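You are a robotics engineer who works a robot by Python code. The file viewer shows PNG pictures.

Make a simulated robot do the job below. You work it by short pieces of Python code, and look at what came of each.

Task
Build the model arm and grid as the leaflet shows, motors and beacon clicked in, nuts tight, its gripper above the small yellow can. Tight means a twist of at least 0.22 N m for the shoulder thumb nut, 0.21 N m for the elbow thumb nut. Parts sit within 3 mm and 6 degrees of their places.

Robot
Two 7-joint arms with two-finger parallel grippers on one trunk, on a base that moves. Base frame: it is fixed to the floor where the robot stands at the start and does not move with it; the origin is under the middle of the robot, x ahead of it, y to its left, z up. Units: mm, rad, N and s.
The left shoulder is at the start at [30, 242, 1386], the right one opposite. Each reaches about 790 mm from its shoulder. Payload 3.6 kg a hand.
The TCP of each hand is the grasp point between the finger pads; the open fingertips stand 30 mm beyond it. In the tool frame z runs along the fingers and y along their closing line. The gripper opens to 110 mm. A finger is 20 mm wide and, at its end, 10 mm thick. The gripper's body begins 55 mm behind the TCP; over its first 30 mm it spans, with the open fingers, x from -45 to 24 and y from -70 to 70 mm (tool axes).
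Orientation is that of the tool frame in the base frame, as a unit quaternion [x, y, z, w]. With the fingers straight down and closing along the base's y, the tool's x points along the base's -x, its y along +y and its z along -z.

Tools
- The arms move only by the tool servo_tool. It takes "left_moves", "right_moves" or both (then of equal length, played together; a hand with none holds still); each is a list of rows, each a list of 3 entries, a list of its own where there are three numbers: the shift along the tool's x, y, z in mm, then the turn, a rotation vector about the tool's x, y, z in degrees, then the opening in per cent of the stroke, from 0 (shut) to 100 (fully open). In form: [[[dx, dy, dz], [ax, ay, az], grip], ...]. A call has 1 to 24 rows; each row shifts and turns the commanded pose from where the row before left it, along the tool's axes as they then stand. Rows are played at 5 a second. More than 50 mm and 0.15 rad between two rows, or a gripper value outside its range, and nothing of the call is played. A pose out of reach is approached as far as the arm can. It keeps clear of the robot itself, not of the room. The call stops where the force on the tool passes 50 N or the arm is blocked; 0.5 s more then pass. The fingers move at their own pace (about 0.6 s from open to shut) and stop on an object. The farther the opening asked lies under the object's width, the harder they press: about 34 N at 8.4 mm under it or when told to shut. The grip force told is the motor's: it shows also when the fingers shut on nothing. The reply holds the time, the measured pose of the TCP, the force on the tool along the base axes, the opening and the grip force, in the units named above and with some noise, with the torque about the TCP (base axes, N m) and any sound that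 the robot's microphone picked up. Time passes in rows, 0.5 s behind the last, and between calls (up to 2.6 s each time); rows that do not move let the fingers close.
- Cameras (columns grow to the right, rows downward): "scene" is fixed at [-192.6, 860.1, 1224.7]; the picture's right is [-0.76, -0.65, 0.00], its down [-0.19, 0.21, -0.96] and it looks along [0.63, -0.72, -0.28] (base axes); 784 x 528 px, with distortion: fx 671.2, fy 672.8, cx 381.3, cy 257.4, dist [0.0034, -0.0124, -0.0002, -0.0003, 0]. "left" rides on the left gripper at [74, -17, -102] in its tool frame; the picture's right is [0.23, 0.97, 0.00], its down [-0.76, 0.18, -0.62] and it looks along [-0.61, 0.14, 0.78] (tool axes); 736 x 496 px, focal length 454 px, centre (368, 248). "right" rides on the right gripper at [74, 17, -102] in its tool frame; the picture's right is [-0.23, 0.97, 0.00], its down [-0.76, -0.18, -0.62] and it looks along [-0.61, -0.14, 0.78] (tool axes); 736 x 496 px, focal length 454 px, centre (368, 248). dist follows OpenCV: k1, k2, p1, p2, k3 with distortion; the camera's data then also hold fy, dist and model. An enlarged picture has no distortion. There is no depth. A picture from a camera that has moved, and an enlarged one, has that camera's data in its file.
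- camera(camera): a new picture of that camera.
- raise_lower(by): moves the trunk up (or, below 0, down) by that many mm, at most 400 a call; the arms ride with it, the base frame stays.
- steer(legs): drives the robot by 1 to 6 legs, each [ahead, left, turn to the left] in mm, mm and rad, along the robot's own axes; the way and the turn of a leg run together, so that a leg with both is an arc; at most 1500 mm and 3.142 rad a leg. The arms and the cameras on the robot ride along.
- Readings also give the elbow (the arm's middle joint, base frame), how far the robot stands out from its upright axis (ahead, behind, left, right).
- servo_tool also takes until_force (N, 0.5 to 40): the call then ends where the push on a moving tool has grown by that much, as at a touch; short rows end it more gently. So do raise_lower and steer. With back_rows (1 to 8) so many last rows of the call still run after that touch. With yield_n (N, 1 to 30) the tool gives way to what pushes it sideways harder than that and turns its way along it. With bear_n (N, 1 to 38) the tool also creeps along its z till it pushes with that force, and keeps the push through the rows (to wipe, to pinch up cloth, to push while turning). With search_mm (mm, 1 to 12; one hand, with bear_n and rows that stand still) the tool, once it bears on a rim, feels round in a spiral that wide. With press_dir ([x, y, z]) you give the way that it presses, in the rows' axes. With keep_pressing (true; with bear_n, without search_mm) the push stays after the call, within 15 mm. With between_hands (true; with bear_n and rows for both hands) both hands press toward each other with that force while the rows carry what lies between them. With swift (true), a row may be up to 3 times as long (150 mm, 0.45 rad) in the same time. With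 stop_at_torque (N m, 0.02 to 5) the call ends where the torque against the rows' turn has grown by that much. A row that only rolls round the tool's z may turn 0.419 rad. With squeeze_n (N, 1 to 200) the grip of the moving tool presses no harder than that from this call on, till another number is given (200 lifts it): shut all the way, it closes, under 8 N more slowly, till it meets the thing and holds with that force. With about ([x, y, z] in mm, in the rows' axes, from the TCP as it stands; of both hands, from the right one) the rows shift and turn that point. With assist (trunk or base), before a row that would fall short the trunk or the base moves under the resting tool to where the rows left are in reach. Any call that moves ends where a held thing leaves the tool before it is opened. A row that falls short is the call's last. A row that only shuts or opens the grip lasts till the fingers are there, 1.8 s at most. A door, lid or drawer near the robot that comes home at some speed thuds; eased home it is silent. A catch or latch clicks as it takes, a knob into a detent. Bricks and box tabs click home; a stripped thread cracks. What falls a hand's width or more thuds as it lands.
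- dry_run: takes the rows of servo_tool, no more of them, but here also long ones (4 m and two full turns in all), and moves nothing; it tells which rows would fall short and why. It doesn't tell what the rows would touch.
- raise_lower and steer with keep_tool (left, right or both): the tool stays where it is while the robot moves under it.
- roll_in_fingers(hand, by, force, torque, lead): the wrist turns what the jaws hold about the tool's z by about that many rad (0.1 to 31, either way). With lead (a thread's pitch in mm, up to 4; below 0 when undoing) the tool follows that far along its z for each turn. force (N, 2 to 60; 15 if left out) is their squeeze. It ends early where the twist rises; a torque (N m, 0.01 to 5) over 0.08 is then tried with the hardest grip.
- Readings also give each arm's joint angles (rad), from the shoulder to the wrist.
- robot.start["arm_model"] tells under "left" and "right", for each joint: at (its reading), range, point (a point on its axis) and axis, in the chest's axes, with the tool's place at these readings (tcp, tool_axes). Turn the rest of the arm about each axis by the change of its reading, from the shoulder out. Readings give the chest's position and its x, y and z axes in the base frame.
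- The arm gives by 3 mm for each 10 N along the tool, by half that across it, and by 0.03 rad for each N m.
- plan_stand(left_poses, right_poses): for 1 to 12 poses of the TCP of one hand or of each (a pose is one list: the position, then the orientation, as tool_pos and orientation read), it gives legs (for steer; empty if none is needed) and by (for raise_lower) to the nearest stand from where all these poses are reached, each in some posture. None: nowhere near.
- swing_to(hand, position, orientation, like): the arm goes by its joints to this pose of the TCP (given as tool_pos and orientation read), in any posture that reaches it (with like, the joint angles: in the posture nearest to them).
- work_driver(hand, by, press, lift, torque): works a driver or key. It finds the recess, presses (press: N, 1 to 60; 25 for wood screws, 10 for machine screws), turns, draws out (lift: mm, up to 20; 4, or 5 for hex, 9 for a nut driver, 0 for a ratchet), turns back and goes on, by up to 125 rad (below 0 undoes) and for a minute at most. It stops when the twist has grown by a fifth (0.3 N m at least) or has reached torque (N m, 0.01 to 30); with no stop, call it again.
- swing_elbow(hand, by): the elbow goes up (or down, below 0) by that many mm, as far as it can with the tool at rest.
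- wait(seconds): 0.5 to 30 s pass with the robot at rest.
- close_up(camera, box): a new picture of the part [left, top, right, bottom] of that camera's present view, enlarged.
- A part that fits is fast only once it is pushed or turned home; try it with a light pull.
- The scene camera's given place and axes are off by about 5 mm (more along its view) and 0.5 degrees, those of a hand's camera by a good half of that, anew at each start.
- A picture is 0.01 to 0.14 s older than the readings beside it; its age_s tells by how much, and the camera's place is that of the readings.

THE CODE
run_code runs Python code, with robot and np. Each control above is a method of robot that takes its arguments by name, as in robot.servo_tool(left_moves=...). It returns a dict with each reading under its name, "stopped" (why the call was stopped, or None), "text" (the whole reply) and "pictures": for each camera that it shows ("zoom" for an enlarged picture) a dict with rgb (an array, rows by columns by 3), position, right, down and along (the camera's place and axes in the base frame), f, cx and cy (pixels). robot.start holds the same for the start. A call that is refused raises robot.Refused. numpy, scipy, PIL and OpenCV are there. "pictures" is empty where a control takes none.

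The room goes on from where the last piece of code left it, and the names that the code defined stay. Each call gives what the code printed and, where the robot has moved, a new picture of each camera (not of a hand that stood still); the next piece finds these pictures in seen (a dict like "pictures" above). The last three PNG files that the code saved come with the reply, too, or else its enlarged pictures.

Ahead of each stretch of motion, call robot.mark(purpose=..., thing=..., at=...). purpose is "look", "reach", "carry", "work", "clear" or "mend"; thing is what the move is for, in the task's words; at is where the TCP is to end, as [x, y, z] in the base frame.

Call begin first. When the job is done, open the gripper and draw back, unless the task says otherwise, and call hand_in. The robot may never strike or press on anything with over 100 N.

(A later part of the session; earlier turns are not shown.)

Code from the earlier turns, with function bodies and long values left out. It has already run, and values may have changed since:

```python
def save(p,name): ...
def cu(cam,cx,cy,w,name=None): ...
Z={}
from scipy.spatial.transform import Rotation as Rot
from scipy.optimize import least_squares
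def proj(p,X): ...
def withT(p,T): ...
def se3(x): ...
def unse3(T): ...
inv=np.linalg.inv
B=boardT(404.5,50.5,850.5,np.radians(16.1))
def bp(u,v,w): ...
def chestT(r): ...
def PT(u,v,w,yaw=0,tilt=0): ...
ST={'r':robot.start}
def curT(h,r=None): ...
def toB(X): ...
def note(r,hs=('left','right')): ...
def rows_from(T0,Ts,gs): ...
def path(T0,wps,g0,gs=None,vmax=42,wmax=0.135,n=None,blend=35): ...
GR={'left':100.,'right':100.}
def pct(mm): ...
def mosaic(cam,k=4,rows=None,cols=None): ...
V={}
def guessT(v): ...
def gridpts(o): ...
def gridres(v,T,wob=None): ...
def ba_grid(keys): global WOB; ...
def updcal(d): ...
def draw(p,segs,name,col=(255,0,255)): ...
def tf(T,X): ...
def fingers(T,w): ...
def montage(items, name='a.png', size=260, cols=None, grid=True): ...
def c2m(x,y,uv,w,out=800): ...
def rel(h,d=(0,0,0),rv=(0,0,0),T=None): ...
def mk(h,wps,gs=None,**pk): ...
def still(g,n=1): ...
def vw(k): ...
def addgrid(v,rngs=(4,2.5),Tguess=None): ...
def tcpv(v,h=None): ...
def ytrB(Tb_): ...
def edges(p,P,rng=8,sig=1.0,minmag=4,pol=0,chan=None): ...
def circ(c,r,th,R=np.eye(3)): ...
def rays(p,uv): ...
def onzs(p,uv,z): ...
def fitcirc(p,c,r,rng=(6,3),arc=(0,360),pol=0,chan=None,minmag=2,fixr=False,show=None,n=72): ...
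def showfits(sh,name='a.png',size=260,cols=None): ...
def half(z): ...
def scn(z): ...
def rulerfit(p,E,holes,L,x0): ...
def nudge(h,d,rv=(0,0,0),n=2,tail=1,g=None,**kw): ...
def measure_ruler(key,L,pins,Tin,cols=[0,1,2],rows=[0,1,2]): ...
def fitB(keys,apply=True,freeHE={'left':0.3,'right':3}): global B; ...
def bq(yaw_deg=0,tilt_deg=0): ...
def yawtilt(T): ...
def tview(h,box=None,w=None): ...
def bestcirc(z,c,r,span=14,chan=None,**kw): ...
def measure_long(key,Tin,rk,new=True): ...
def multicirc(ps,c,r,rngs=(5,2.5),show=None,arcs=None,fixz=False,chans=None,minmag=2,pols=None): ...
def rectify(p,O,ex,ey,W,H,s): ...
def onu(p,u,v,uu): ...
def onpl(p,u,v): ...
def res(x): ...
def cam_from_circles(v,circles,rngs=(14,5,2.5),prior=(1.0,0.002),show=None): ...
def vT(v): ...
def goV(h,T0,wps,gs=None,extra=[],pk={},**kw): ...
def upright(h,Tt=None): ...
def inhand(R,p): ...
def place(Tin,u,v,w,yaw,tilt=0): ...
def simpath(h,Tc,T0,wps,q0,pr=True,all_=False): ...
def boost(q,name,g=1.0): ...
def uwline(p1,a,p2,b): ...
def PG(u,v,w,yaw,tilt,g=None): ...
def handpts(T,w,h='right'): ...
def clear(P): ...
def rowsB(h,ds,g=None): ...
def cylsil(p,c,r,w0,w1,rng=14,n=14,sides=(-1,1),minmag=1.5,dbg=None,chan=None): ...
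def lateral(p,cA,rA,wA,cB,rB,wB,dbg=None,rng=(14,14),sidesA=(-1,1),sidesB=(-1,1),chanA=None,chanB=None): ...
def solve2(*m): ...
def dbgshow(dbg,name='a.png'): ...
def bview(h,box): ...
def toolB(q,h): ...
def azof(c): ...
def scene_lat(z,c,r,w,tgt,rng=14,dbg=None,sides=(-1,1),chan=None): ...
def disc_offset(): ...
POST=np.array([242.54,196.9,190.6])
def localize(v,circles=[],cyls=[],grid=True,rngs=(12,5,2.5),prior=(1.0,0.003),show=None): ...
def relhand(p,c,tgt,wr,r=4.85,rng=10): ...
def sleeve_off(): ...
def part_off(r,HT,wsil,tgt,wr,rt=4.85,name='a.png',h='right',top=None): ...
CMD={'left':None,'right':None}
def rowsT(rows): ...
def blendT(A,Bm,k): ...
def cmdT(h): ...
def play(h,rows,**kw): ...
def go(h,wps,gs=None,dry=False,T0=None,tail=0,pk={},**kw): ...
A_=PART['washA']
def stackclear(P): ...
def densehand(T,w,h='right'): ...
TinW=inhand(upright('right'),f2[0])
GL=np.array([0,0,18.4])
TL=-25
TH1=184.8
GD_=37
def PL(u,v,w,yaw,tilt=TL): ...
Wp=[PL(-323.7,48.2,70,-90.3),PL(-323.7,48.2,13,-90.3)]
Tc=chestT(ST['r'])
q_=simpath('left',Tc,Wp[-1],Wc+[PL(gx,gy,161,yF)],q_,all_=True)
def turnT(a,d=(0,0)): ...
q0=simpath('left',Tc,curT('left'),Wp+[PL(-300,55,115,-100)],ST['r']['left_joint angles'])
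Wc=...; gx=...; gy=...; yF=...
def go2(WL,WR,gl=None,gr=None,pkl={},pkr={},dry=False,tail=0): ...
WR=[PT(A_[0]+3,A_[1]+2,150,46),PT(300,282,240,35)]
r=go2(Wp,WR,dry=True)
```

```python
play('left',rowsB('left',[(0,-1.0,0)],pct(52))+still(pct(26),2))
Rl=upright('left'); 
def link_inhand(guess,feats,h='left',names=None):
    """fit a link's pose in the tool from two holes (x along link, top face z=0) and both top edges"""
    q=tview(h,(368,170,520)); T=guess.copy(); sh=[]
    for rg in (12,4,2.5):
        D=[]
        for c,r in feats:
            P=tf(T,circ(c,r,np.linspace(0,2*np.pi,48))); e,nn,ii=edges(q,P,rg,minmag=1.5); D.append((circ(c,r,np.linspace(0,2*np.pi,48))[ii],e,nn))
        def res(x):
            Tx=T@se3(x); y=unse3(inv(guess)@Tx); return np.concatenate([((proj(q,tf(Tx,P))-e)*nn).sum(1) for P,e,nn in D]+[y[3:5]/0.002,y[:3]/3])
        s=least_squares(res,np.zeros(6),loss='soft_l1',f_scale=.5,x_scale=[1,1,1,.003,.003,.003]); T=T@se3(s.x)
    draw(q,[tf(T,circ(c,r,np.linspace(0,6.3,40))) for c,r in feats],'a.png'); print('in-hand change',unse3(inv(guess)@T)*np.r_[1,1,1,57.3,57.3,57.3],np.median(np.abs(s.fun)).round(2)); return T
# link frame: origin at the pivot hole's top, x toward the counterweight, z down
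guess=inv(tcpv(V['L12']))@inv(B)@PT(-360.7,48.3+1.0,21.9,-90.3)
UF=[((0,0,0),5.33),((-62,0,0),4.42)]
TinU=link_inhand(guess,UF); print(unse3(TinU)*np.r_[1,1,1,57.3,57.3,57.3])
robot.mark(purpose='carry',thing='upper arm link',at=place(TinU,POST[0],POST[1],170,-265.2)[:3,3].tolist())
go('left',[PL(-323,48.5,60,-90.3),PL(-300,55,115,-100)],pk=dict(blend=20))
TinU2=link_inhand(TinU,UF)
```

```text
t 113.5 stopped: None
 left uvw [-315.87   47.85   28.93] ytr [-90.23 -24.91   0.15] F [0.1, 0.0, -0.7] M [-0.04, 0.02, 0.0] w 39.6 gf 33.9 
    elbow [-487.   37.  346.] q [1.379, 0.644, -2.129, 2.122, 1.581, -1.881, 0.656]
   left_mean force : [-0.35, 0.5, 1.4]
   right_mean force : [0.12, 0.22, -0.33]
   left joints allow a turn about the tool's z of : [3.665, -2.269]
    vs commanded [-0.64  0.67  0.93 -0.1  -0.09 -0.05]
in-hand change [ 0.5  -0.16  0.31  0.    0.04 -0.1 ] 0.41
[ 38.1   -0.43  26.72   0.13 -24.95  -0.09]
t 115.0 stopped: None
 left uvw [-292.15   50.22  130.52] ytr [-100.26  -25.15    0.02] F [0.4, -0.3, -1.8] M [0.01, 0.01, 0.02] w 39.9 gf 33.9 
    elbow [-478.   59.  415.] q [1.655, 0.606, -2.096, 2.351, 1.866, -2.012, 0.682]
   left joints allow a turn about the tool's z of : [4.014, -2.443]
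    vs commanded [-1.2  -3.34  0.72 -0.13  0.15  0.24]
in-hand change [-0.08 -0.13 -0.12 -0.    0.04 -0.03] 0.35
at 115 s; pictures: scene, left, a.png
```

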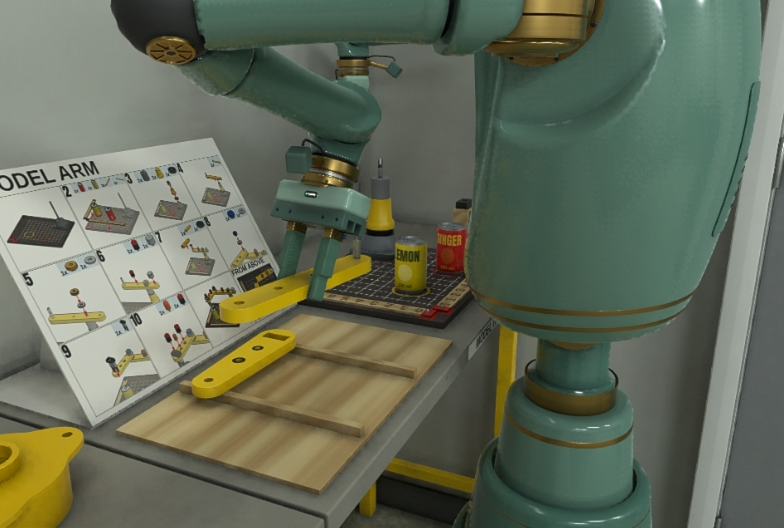

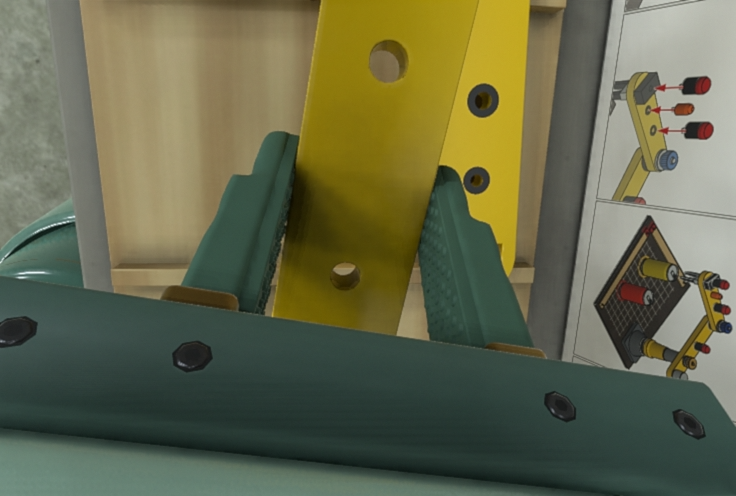

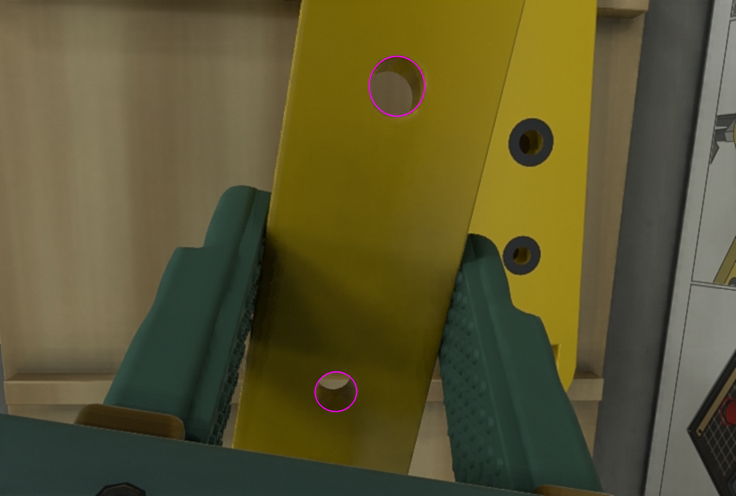

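```python
TinU=TinU2
r=note(robot.steer(legs=[[0,0,-0.227]])); CMD={'left':None,'right':None}; print(r['robot x, y, heading'],toB([*r['robot x, y, heading'][:2],0]))
yF=TH1+90-360-180  # yaw of the link frame (x toward the counterweight)
print(yawtilt(place(TinU,POST[0],POST[1],215,-265.2)))
Wc=[PL(-95,135,200,-180),PL(45,170,220,-232),place(TinU,POST[0]-22,POST[1]-2,232,-264),place(TinU,POST[0],POST[1],231,-265.2),place(TinU,POST[0],POST[1],216,-265.2)]
simpath('left',chestT(r),curT('left'),Wc,r['left_joint angles'])
r=go('left',Wc+[place(TinU,POST[0],POST[1],170,-265.2)],dry=True,pk=dict(blend=20,wmax=.14))
Ts,_=path(curT('left'),Wc,0,blend=20,wmax=.14); print(len(Ts))
LP=np.array([[x,y,z] for x in np.linspace(-170,80,26) for y in(-20,20) for z in(0,18)]+[[-150,0,-45]])
print(np.array([np.minimum(clear(tf(inv(B)@T@TinU,LP)),clear(handpts(inv(B)@T,40,'left'))) for T in Ts[:-2]]).min(0))
```

```text
t 116.3 stopped: None
 left uvw [-222.2    94.23  130.49] ytr [-113.02  -25.01    0.17] F [-0.1, 0.7, -1.7] M [0.04, 0.0, 0.02] w 39.9 gf 34.3 
    elbow [-400.  145.  419.] q [1.655, 0.607, -2.096, 2.349, 1.866, -2.012, 0.681]
 right uvw [407.81 188.97 240.35] ytr [22.    0.06 -0.23] F [-0.7, 0.9, 0.5] M [0.02, -0.01, 0.01] w 32.0 gf 33.9 
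    elbow [464. -95. 438.] q [1.709, 1.031, -1.655, 1.504, 2.197, -1.869, 0.506]
[154.2, 48.9, 0.101] [ -67.8  -238.38 -852.79]
[ 94.7  -24.91   0.12]
left end q [ 1.48 -0.15 -1.45  1.18  1.78 -1.43 -2.74] max err 0.0 elbow [-167.  134.  383.] max elbow u -167 max|q7| 2.74 max q4 2.39
23 rows; every row is in reach
22
[ 45.19  22.71  73.61 113.1 ]
at 116 s; pictures: scene, right, left
```

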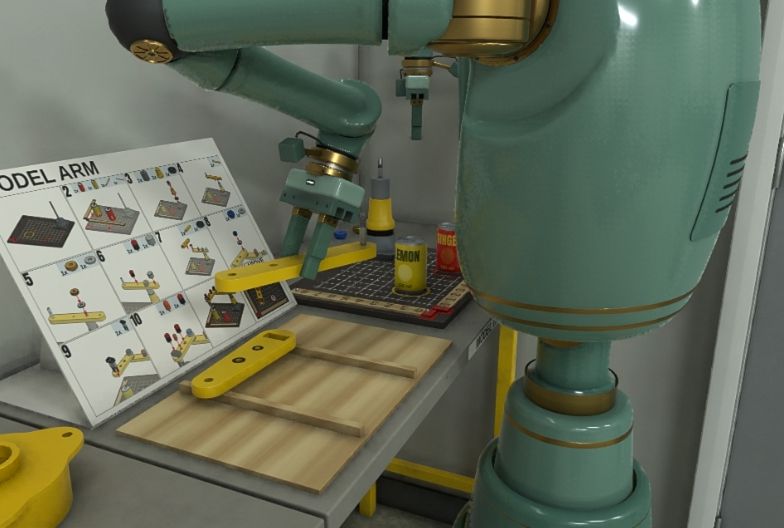

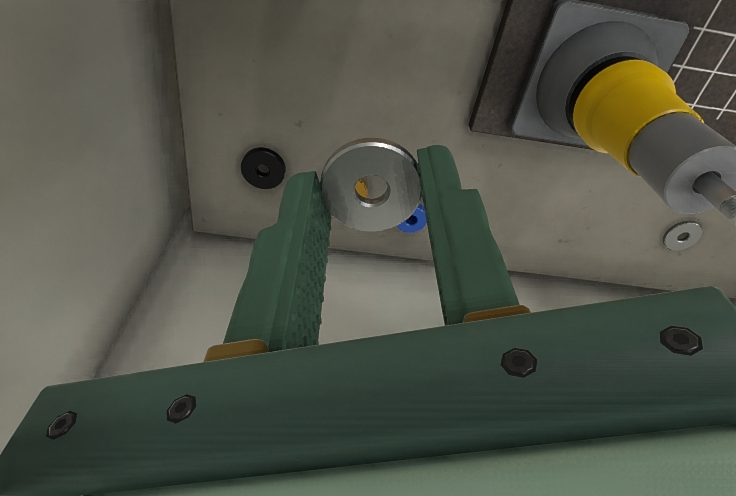

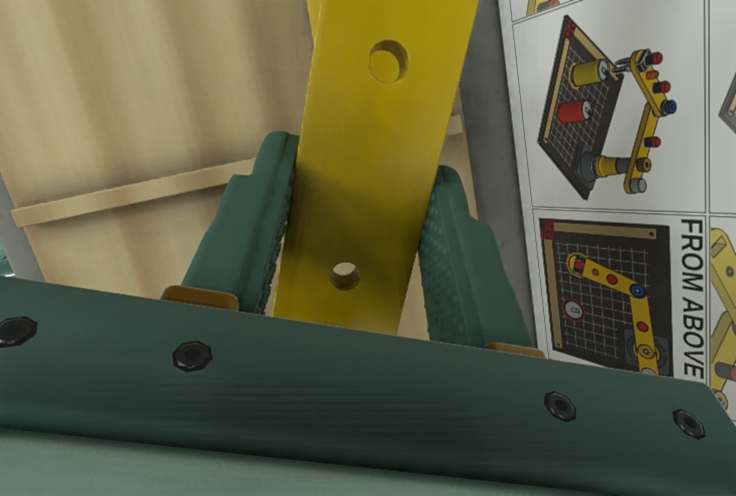

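```python
Z['top']=cu('left',615,295,250); Z['fin']=cu('left',610,110,290)
save(np.rot90(Z['top']['rgb'],1),'a.png'); save(np.rot90(Z['fin']['rgb'],1),'b.png')
go('left',Wc,pk=dict(blend=20,wmax=.14))
```

```text
t 121.6 stopped: None
 left uvw [195.89 193.78 224.87] ytr [ 94.54 -24.93   0.09] F [-0.9, -0.3, -2.6] M [0.01, 0.02, -0.03] w 39.8 gf 34.4 
    elbow [-162.  127.  350.] q [1.356, -0.173, -1.271, 1.183, 1.66, -1.595, -2.714]
   left joints allow a turn about the tool's z of : [0.175, -5.76]
    vs commanded [-0.58 -1.21 -1.16 -0.04  0.02  0.14]
at 122 s; pictures: scene, left, a.png, b.png
```

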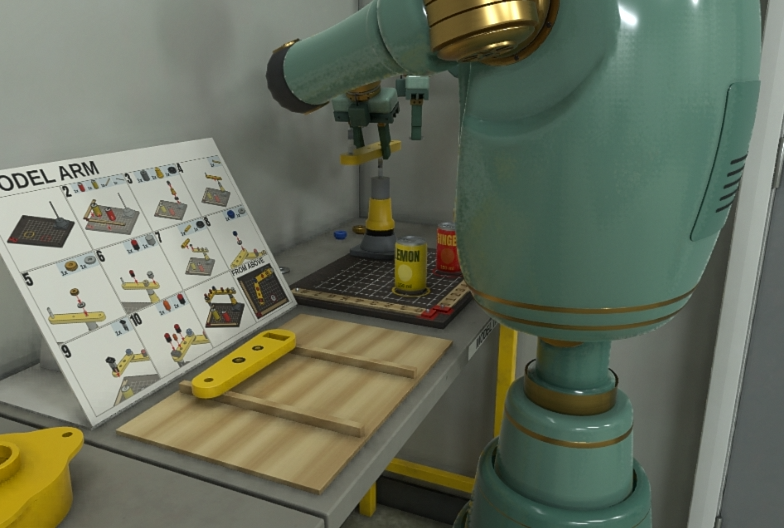

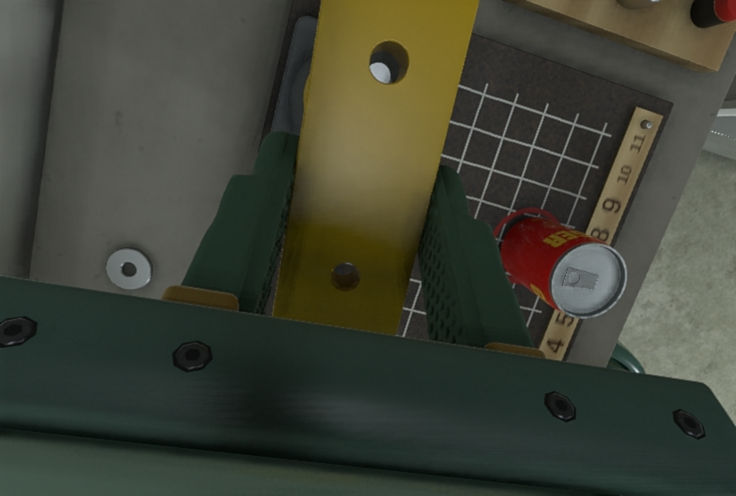

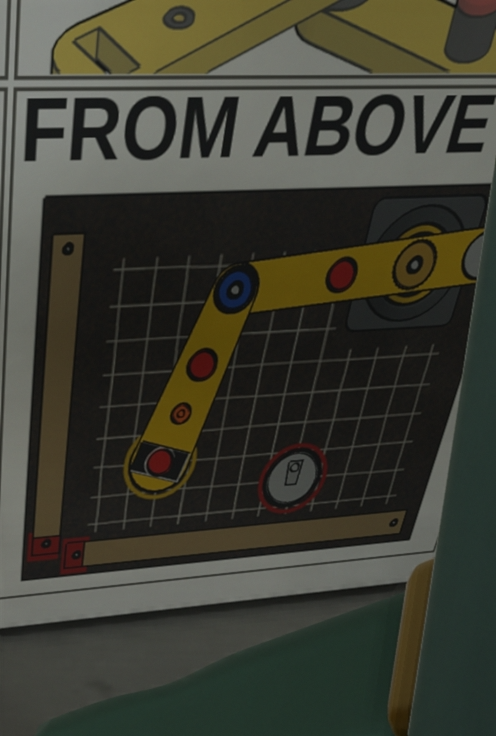

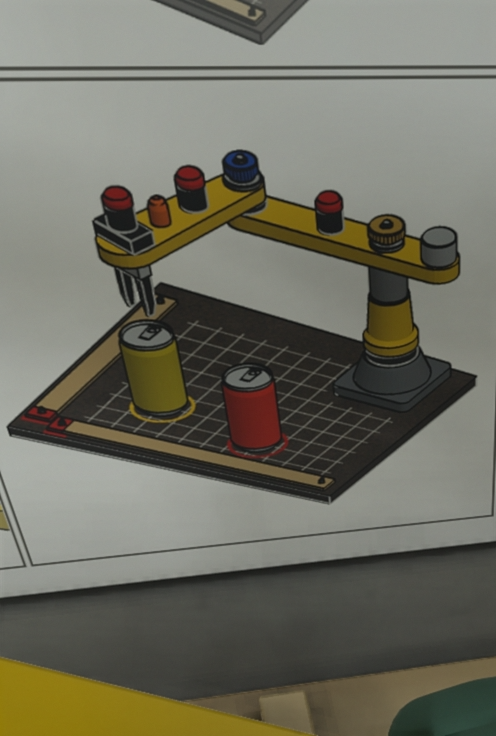

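```python
def link_over(key,Tin,feats,top,hole_r,th,seen_top=True,cols=[1,2,3],rows=[0,1,2]):
    V[key]=mosaic('left',rows=rows,cols=cols); v=V[key]; Tt=localize(v); Tn=link_inhand(Tin,feats); Tl=Tt@Tn
    bot=tf(Tl,[0,0,th])[0]; print('hole bottom',bot,'link ytr',ytrB(Tl),'offset by grid',bot-top)
    z=half(withT(cu('left',*(proj(vw(key),Tl[:3,3])/4),123),v['T'])); sh=[]
    if seen_top:
        f=bestcirc(z,top,3.97,span=25,show=sh,fixr=True,minmag=5); print('rod top seen at',f[0],f[2:],'offset',bot-f[0])
    draw(z,[tf(Tl,circ((0,0,0),hole_r,np.linspace(0,6.3,40))),tf(Tl,circ((0,0,th),hole_r,np.linspace(0,6.3,40)))]+[circ(s_[1],s_[2],np.linspace(0,6.3,40)) for s_ in sh],'a.png')
    return Tl,Tn
Tl,TinU=link_over('L13',TinU,UF,POST,5.33,18)
z=scn(cu('scene',375,155,130,'b.png'))
```

```text
grid pts 116 fix [ 0.64 -0.4   0.05  0.13  0.18  0.08] med 0.02 tcp [197.38 193.03 224.8 ] [ 94.56 -24.97   0.13]
in-hand change [-0.28  0.3  -0.13 -0.    0.04  0.16] 0.38
hole bottom [242.72 196.84 198.91] link ytr [94.5  -0.1   0.01] offset by grid [ 0.18 -0.06  8.31]
rod top seen at [242.21 196.69 190.6 ] (np.float64(0.3184197835480153), 33) offset [0.51 0.15 8.31]
at 122 s; pictures: a.png, b.png
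```

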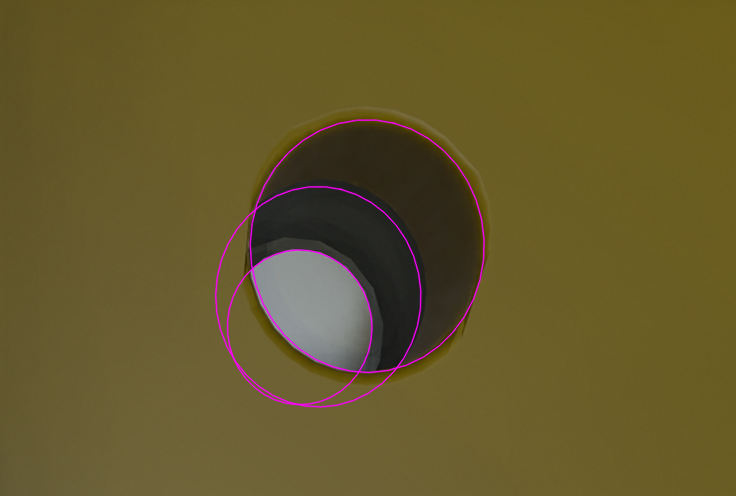

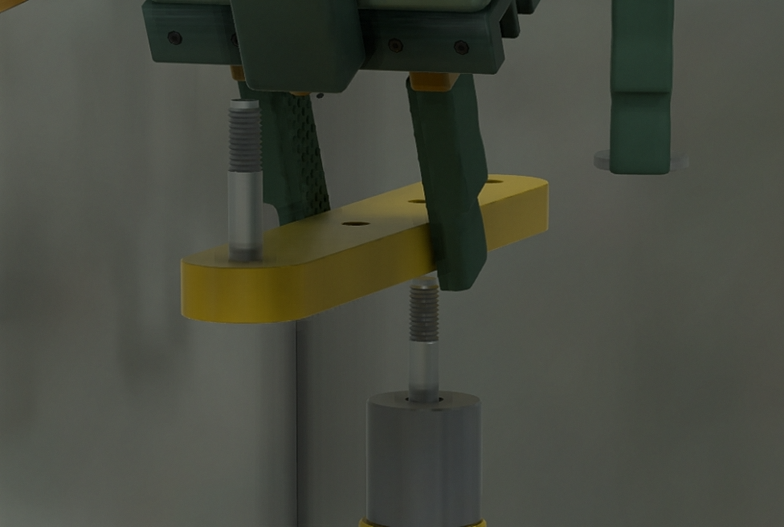

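```python
def rowsV(h,Tt,ds,g=None):
    R=Tt[:3,:3]; return [[(R.T@np.array(d,float)).tolist(),[0,0,0],GR[h] if g is None else g] for d in ds]
Tt=tcpv(V['L13'])
r=play('left',rowsV('left',Tt,[(-0.2,0,-3),(0,0,-4),(0,0,-2.5),(0,0,-2.5),(0,0,-5),(0,0,-5),(0,0,-3)]+[(0,0,-1.5)]*4+[(0,0,-4.5)]*3+[(0,0,-1.5)]*2),until_force=6)
z=scn(cu('scene',375,165,130,'b.png'))
```

```text
t 123.2 stopped: stopped in row 5 (left hand): the force on the tool changed by as much as was asked; the commanded pose now lies on the row's line, as far along as the tool got
 left uvw [198.52 193.55 214.97] ytr [ 94.65 -25.1    0.14] F [0.7, 0.4, -0.6] M [-0.04, -0.03, 0.04] w 39.8 gf 33.9 
    elbow [-159.  124.  345.] q [1.337, -0.176, -1.274, 1.175, 1.639, -1.574, -2.728]
   left joints allow a turn about the tool's z of : [0.175, -5.76]
   stopped in row 5 (left hand) : the force on the tool changed by as much as was asked; the commanded pose now lies on the row's line, as far along as the tool got
at 123 s; pictures: scene, left, b.png
```

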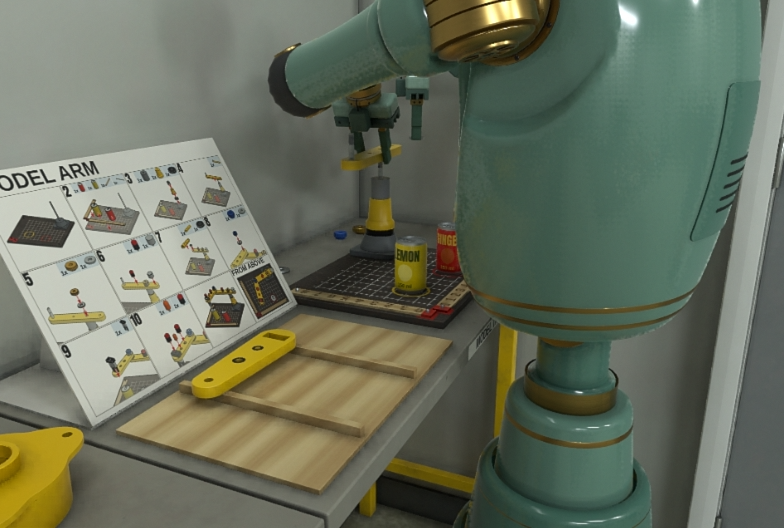

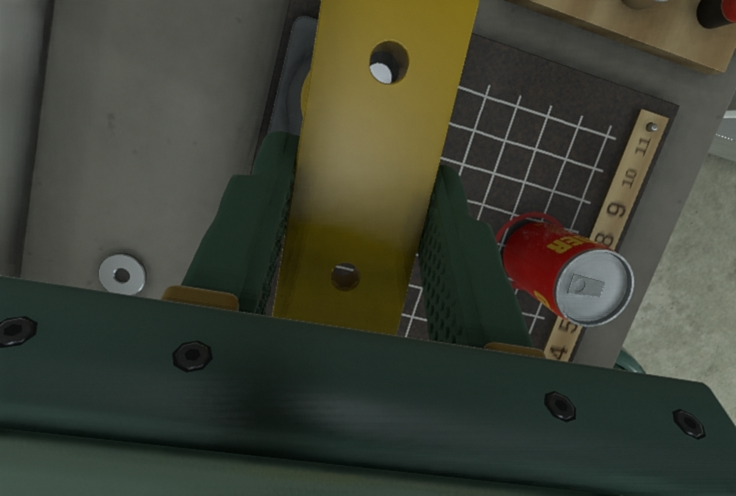

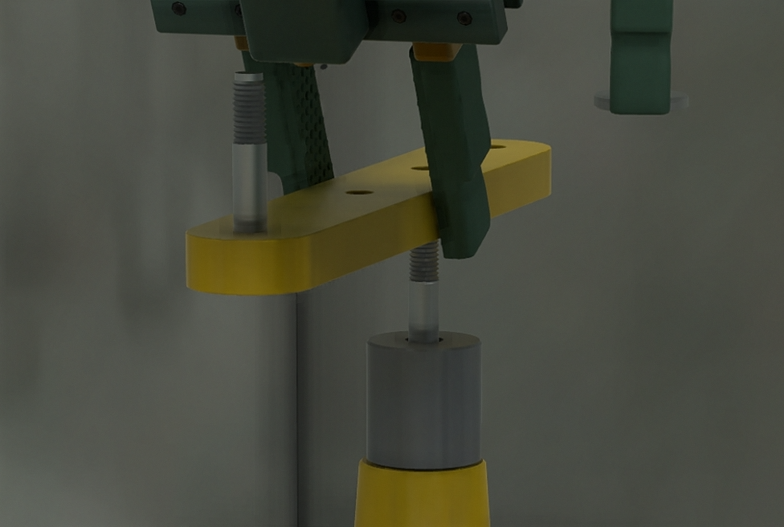

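```python
Tl,TinU=link_over('L14',TinU,UF,POST,5.33,18)
def stud_check(Tl):
    c=tf(Tl,[-150,0,-45.5])[0]; uv=proj(vw('S0'),c-[0,0,20])/4; z=scn(cu('scene',uv[0],uv[1],130))
    draw(z,[circ(c,3.97,np.linspace(0,6.3,30)),tf(Tl,circ((-150,0,0),4.85,np.linspace(0,6.3,30))),tf(Tl,circ((-150,0,18),20,np.linspace(0,6.3,40))),tf(Tl,circ((60,0,0),5.5,np.linspace(0,6.3,30))),tf(Tl,circ((0,0,0),5.5,np.linspace(0,6.3,30)))],'b.png')
stud_check(Tl)
```

```text
grid pts 118 fix [2.77 0.41 0.94 0.04 0.1  0.02] med 0.03 tcp [199.01 192.52 215.91] [ 94.62 -25.13   0.22]
in-hand change [ 0.03  0.01  0.09 -0.    0.04 -0.02] 0.34
hole bottom [244.47 196.31 190.06] link ytr [94.53 -0.3   0.1 ] offset by grid [ 1.93 -0.59 -0.54]
rod top seen at [242.34 196.66 190.6 ] (np.float64(0.3528013204757122), 33) offset [ 2.14 -0.35 -0.54]
at 123 s; pictures: a.png, b.png
```

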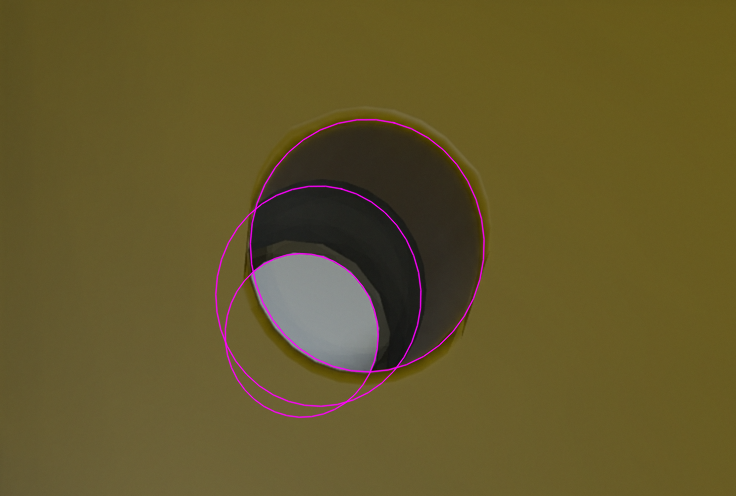

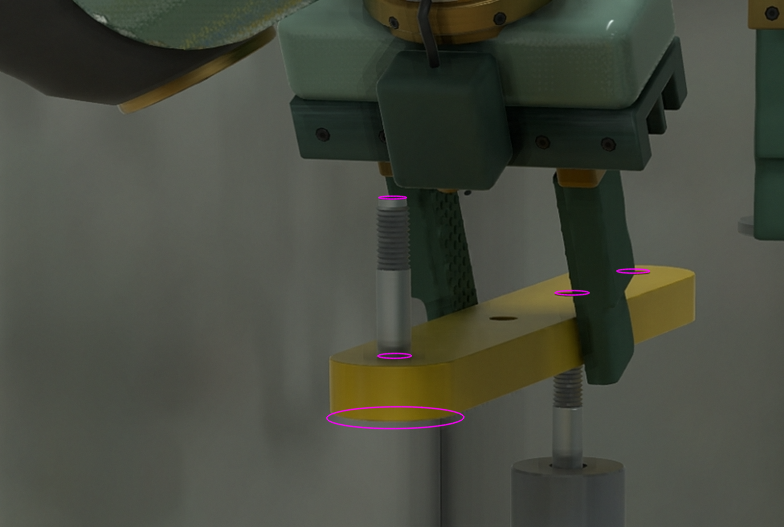

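```python
Tt=tcpv(V['L14'])
r=play('left',rowsV('left',Tt,[(-1.8,0.35,0.2)])+still(GR['left']))
Tl,TinU=link_over('L15',TinU,UF,POST,5.33,18)
```

```text
t 123.6 stopped: None
 left uvw [197.34 193.05 215.27] ytr [ 94.54 -25.08   0.12] F [0.8, 0.0, -2.2] M [0.01, -0.01, 0.02] w 39.8 gf 33.9 
    elbow [-165.  124.  347.] q [1.337, -0.171, -1.276, 1.183, 1.641, -1.578, -2.724]
   left joints allow a turn about the tool's z of : [0.175, -5.76]
    vs commanded [ 0.54  0.89  0.15 -0.02 -0.01  0.09]
grid pts 119 fix [ 1.6  -0.17 -0.35 -0.01  0.05 -0.  ] med 0.02 tcp [197.72 192.1  215.9 ] [ 94.58 -25.14   0.23]
in-hand change [-0.05 -0.   -0.18  0.    0.04  0.  ] 0.33
hole bottom [243.16 195.84 190.23] link ytr [94.49 -0.35  0.11] offset by grid [ 0.62 -1.06 -0.37]
rod top seen at [242.18 196.65 190.6 ] (np.float64(0.3678320714415794), 37) offset [ 0.97 -0.81 -0.37]
at 124 s; pictures: scene, a.png
```

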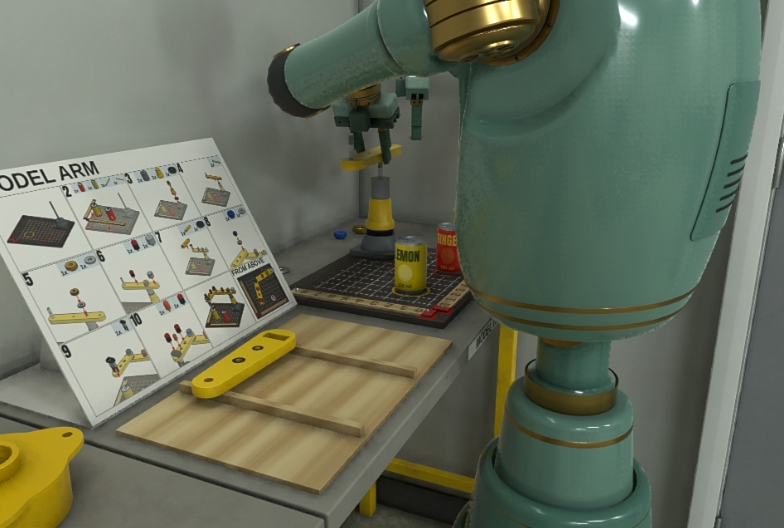

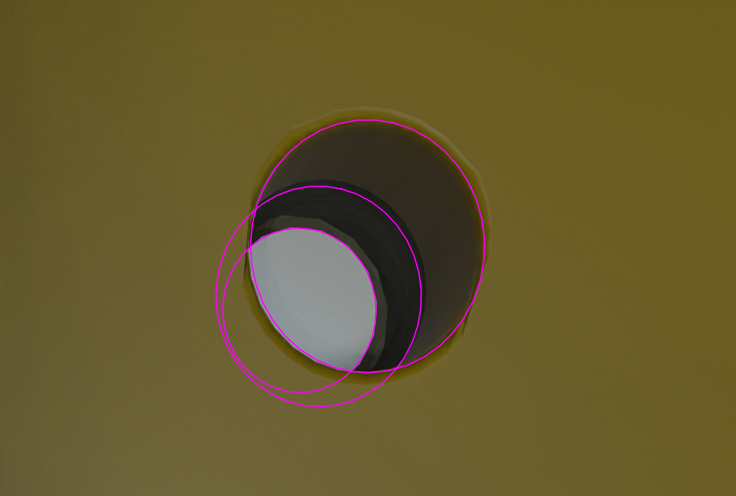

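```python
Tt=tcpv(V['L15'])
r=play('left',rowsV('left',Tt,[(-0.9,0.7,-0.3),(-0.2,0,-1.5),(0,0,-2),(0,0,-4.5),(0,0,-4.5),(0,0,-3.5)]+[(0,0,-1.4)]*4+[(0,0,-4.5)]*3+[(0,0,-1.3)]*2),until_force=7)
Tl,TinU=link_over('L16',TinU,UF,POST,5.33,18); stud_check(Tl)
```

```text
t 126.5 stopped: stopped in row 12 (left hand): the force on the tool changed by as much as was asked; the commanded pose now lies on the row's line, as far along as the tool got
 left uvw [194.97 193.52 193.88] ytr [ 94.54 -25.08   0.12] F [-0.2, -0.1, -2.9] M [-0.03, 0.03, -0.03] w 39.8 gf 33.9 
    elbow [-164.  119.  334.] q [1.299, -0.168, -1.288, 1.169, 1.602, -1.541, -2.758]
   left joints allow a turn about the tool's z of : [0.175, -5.76]
   stopped in row 12 (left hand) : the force on the tool changed by as much as was asked; the commanded pose now lies on the row's line, as far along as the tool got
grid pts 136 fix [ 1.48 -0.35  0.57  0.04  0.06 -0.03] med 0.02 tcp [196.31 193.05 195.19] [ 94.54 -25.07   0.25]
in-hand change [-0.22  0.12  1.11 -0.    0.01 -0.  ] 0.37
hole bottom [241.51 196.61 168.35] link ytr [94.45 -0.3   0.13] offset by grid [ -1.03  -0.29 -22.25]
rod top seen at [242.26 196.63 190.6 ] (np.float64(0.2920217363121325), 63) offset [ -0.74  -0.01 -22.25]
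at 127 s; pictures: scene, left, a.png, b.png
```

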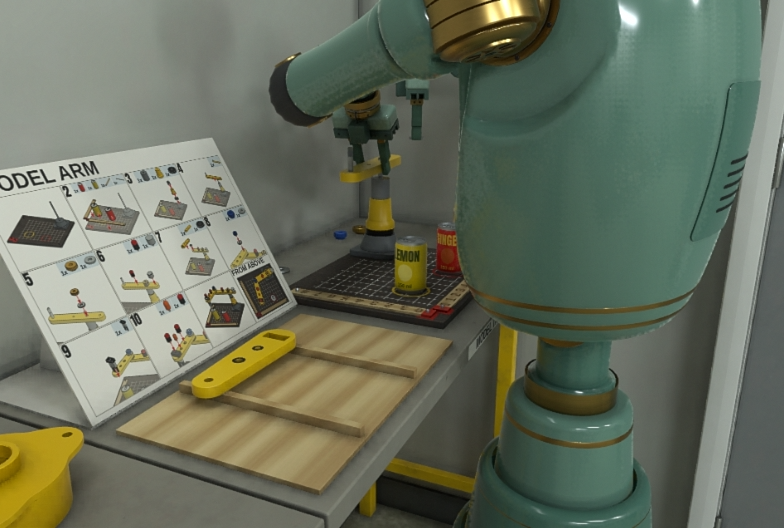

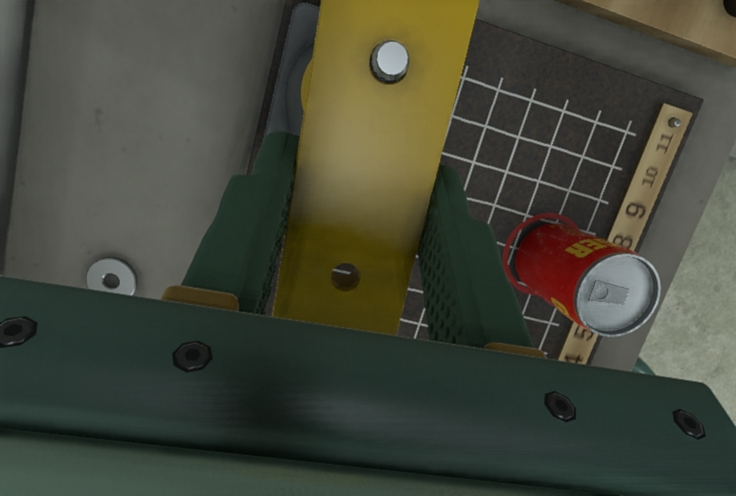

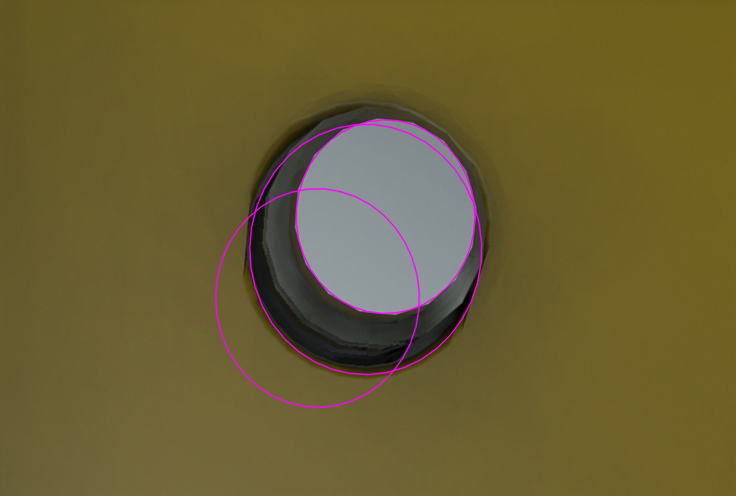

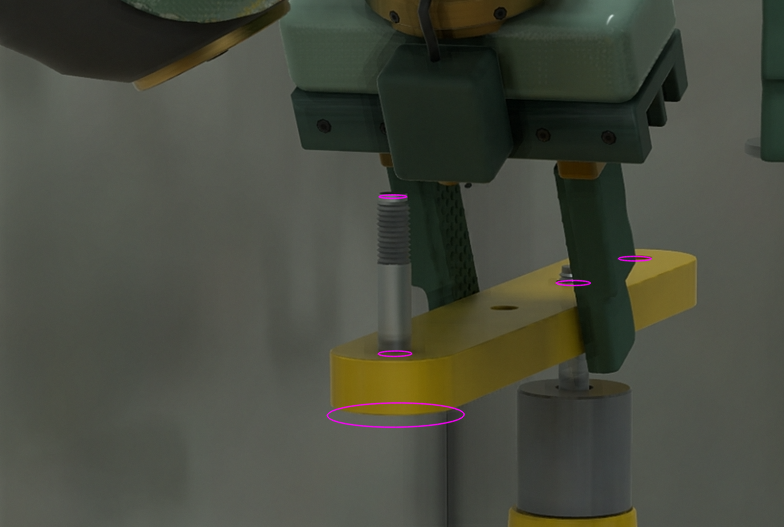

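```python
TinU=TinU@se3([0.22,-0.12,-1.11,0,0,0])
Tt=tcpv(V['L16'])
r=play('left',rowsV('left',Tt,[(0.55,0.05,0),(0,0,-1),(0,0,-1.3),(0,0,-1.5)]+[(0,0,-3.8)]*3+[(0,0,-1.2)]*3),until_force=7)
V['L17']=mosaic('left',rows=[0,1,2],cols=[2,3]); Tl=localize(V['L17'])@TinU; print(Tl[:3,3],ytrB(Tl)); stud_check(Tl)
```

```text
t 128.9 stopped: stopped in row 9 (left hand): the force on the tool changed by as much as was asked; the commanded pose now lies on the row's line, as far along as the tool got
 left uvw [195.52 194.41 178.88] ytr [ 94.65 -25.1    0.14] F [2.2, -4.8, -1.7] M [-0.06, -0.01, 0.04] w 39.8 gf 33.5 
    elbow [-169.  118.  323.] q [1.269, -0.166, -1.3, 1.162, 1.567, -1.51, -2.777]
   left joints allow a turn about the tool's z of : [0.175, -5.76]
   stopped in row 9 (left hand) : the force on the tool changed by as much as was asked; the commanded pose now lies on the row's line, as far along as the tool got
grid pts 133 fix [ 1.9  -0.19 -0.54 -0.02  0.1  -0.01] med 0.03 tcp [196.26 192.82 178.5 ] [ 94.64 -25.14   0.23]
[241.58 196.64 170.83] [94.56 -0.36  0.11]
at 129 s; pictures: scene, left, b.png
```

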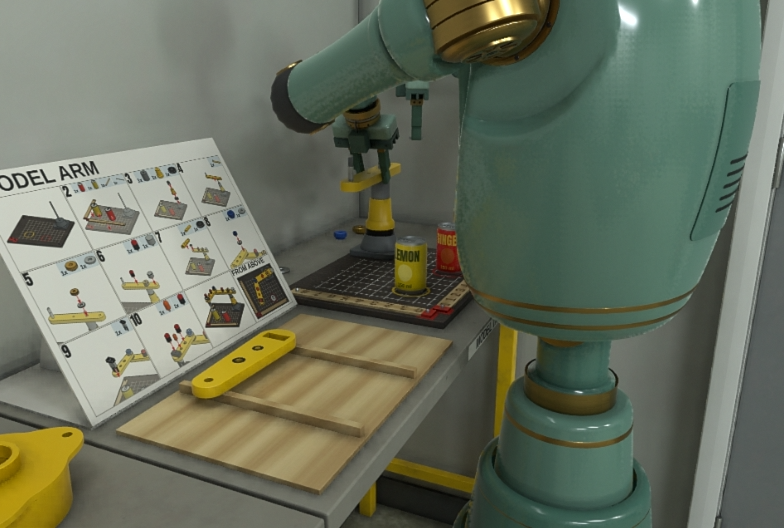

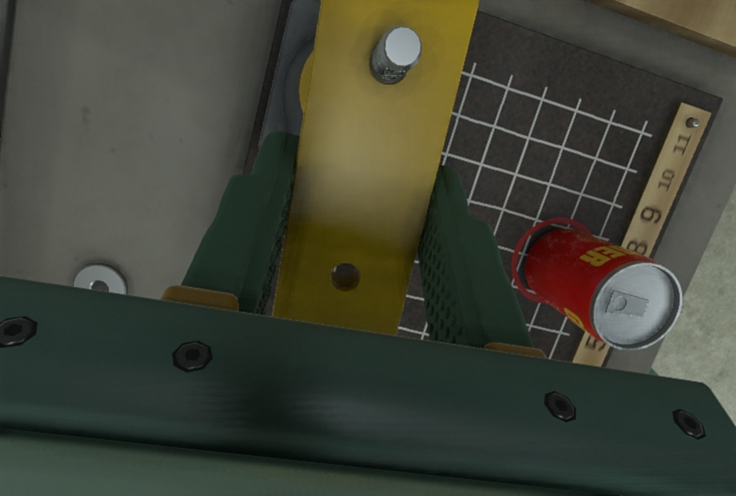

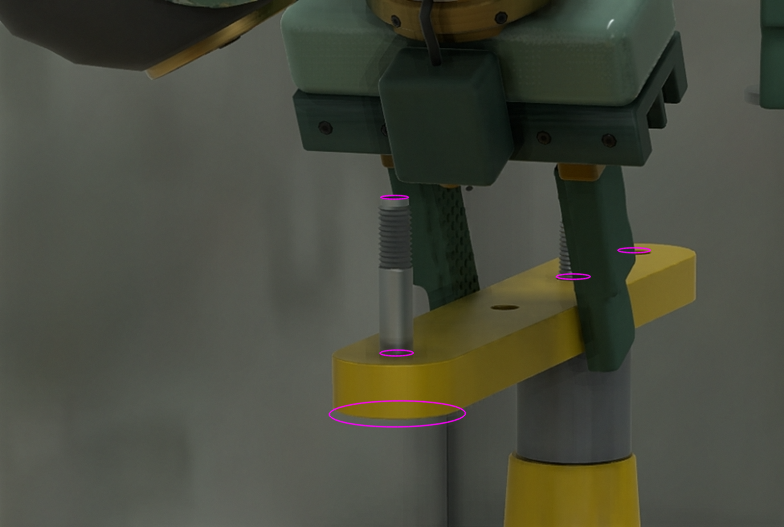

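```python
Tt=tcpv(V['L17'])
play('left',rowsV('left',Tt,[(0.8,0,-0.7)])+still(GR['left']))
robot.mark(purpose='clear',thing='upper arm link',at=bp(50,175,275).tolist())
play('left',still(pct(58),2))
def rollT(T,a): return T@se3([0,0,0,0,0,np.radians(a)])
W=[PL(200,193,215,94.6),PL(185,191,258,94.6)]
W+=[rollT(PL(135,186,262,94.6),-55),rollT(PL(90,181,262,94.6),-120),rollT(PL(55,177,258,94.6),-180)]
print(yawtilt(W[-1])); q_=simpath('left',chestT(ST['r']),cmdT('left'),W,ST['r']['left_joint angles'])
r=go('left',W,dry=True,pk=dict(blend=20,wmax=.145))
z=scn(cu('scene',370,170,130,'a.png'))
```

```text
t 129.3 stopped: None
 left uvw [195.43 194.43 178.58] ytr [ 94.54 -25.08   0.12] F [0.6, -2.1, -1.4] M [-0.04, -0.04, -0.03] w 39.8 gf 34.3 
    elbow [-165.  116.  325.] q [1.267, -0.169, -1.3, 1.155, 1.567, -1.51, -2.782]
   left joints allow a turn about the tool's z of : [0.175, -5.76]
    vs commanded [-0.64 -0.1  -0.74 -0.02 -0.01  0.09]
t 130.3 stopped: None
 left uvw [195.78 194.23 178.57] ytr [ 94.54 -25.08   0.12] F [-0.2, 0.0, -1.2] M [-0.02, 0.01, -0.01] w 57.6 gf 0.1 
    elbow [-165.  116.  325.] q [1.269, -0.171, -1.3, 1.154, 1.567, -1.51, -2.782]
   left_mean force : [0.11, -0.79, -1.06]
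   right_mean force : [-0.11, 0.37, -0.34]
   left joints allow a turn about the tool's z of : [0.175, -5.76]
    vs commanded [-0.17  0.16 -0.41 -0.02 -0.01  0.07]
[-85.4  25.    0. ]
left end q [ 1.76  0.36 -1.65  1.83  1.95 -1.27  0.52] max err 0.0 elbow [-322.  161.  462.] max elbow u -164 max|q7| 2.75 max q4 1.83
26 rows; every row is in reach
at 130 s; pictures: scene, left, a.png
```

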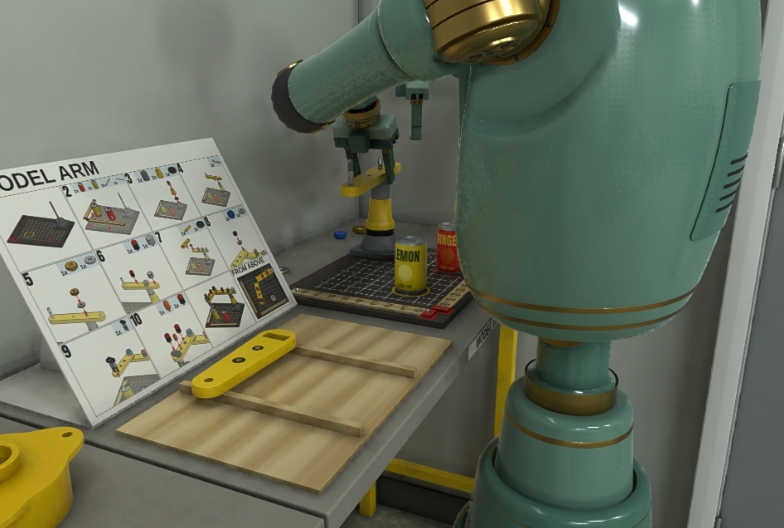

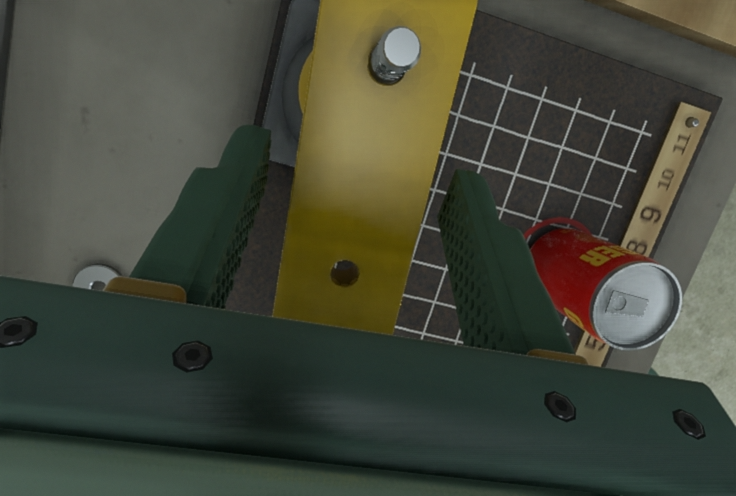

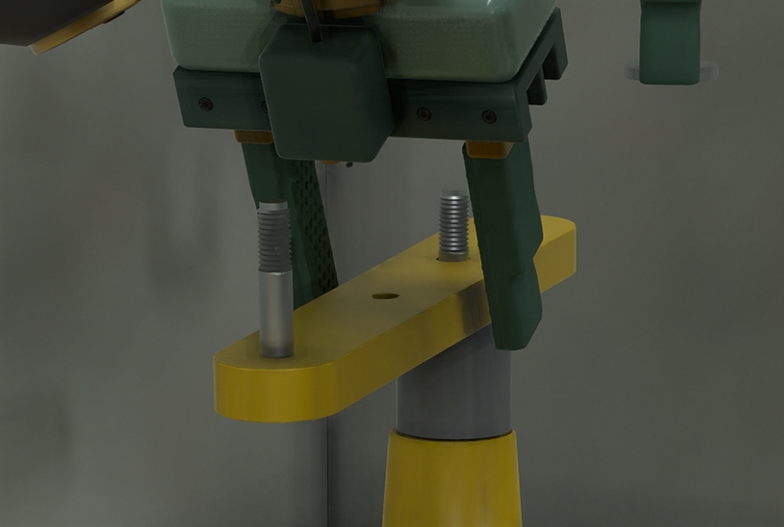

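```python
Tin=TinW
WR=[PT(330,193,250,22),place(Tin,POST[0]+6,POST[1],226,22),place(Tin,POST[0],POST[1],222,22),place(Tin,POST[0],POST[1],199.5,22)]
robot.mark(purpose='carry',thing='washer for the shoulder',at=place(Tin,POST[0],POST[1],176,22)[:3,3].tolist())
go2(W,WR,pkl=dict(blend=20,wmax=.145),pkr=dict(blend=12),tail=0)
def washer_off(tgt,wr,name='a.png',r=16.9,rt=4.85,top=16.28,th=4.4):
    q=bview('right',(368,150,260)); Tt=toolB(q,'right'); c=(Tt@Tin)[:3,3]; uv=proj(vw('S0'),c-[0,0,10])/4; z=scn(cu('scene',uv[0],uv[1],130)); dbg=[]
    m1=scene_lat(z,c,r,(c[2]-th+1.0,c[2]-1.2),tgt,dbg=dbg); y=ytrB(Tt)[0]
    fb=fitcirc(q,c,top,(6,3),arc=(y+10,y+170))
    b,hb=cylsil(q,tgt,rt,*wr,rng=14,dbg=dbg); o=q['position']; d=fb[0][:2]-o[:2]; m2=np.array([-np.sin(b),np.cos(b)]),np.linalg.norm(d)*(np.arctan2(d[1],d[0])-b)
    dbg.append((q,proj(q,circ(fb[0],fb[1],np.linspace(0,6.28,30))))); dbgshow(dbg,name); save(q,'b.png'); save(z,'c.png')
    off=solve2(m1,m2); print(' part top',c,ytrB(Tt@Tin),'hand lateral',round(m2[1],2),'rod r',round(hb*np.linalg.norm(tgt[:2]-o[:2]),2),'offset',off); return off,c
off,c=washer_off(POST,(172,177))
```

```text
t 136.4 stopped: None
 left uvw [ 49.13 175.31 277.35] ytr [-85.44  24.78   0.1 ] F [-0.3, -0.7, -0.1] M [0.01, 0.03, -0.01] w 57.6 gf 0.1 
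    elbow [-320.  165.  435.] q [1.667, 0.353, -1.531, 1.829, 1.927, -1.403, 0.576]
 right uvw [243.14 196.83 225.65] ytr [22.    0.1  -0.12] F [-0.6, 0.3, -1.0] M [0.02, 0.02, 0.01] w 32.0 gf 33.8 
    elbow [421. -30. 440.] q [1.714, 0.784, -1.7, 1.733, 2.159, -1.787, 0.941]
   left joints allow a turn about the tool's z of : [3.665, -3.316]
   right joints allow a turn about the tool's z of : [2.443, -4.538]
   scene radius 15.98 offset -2.77
numpy/_core/fromnumeric.py:3860: RuntimeWarning: Mean of empty slice.
  return _methods._mean(a, axis=axis, dtype=dtype,
numpy/_core/_methods.py:144: RuntimeWarning: invalid value encountered in scalar divide
  ret = ret.dtype.type(ret / rcount)
code29:5: RuntimeWarning: invalid value encountered in cast
  H,W=p['rgb'].shape[:2]; x0,y0=np.maximum(np.floor(a.min(0)-rng-8),0).astype(int); x1,y1=np.minimum(np.ceil(a.max(0)+rng+8),[W,H]).astype(int)
Traceback (most recent call last):
  File "code108", line 13, in <module>
    off,c=washer_off(POST,(172,177))
          ~~~~~~~~~~^^^^^^^^^^^^^^^^
  File "code108", line 12, in washer_off
    off=solve2(m1,m2); print(' part top',c,ytrB(Tt@Tin),'hand lateral',round(m2[1],2),'rod r',round(hb*np.linalg.norm(tgt[:2]-o[:2]),2),'offset',off); return off,c
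  File "code72", line 19, in solve2
    def solve2(*m): return np.linalg.lstsq(np.array([x[0] for x in m]),np.array([x[1] for x in m]),rcond=None)[0]
                           ~~~~~~~~~~~~~~~^^^^^^^^^^^^^^^^^^^^^^^^^^^^^^^^^^^^^^^^^^^^^^^^^^^^^^^^^^^^^^^^^^^^
numpy.linalg.LinAlgError: SVD did not converge in Linear Least Squares
at 136 s; pictures: scene, right, left, a.png, b.png, c.png
```

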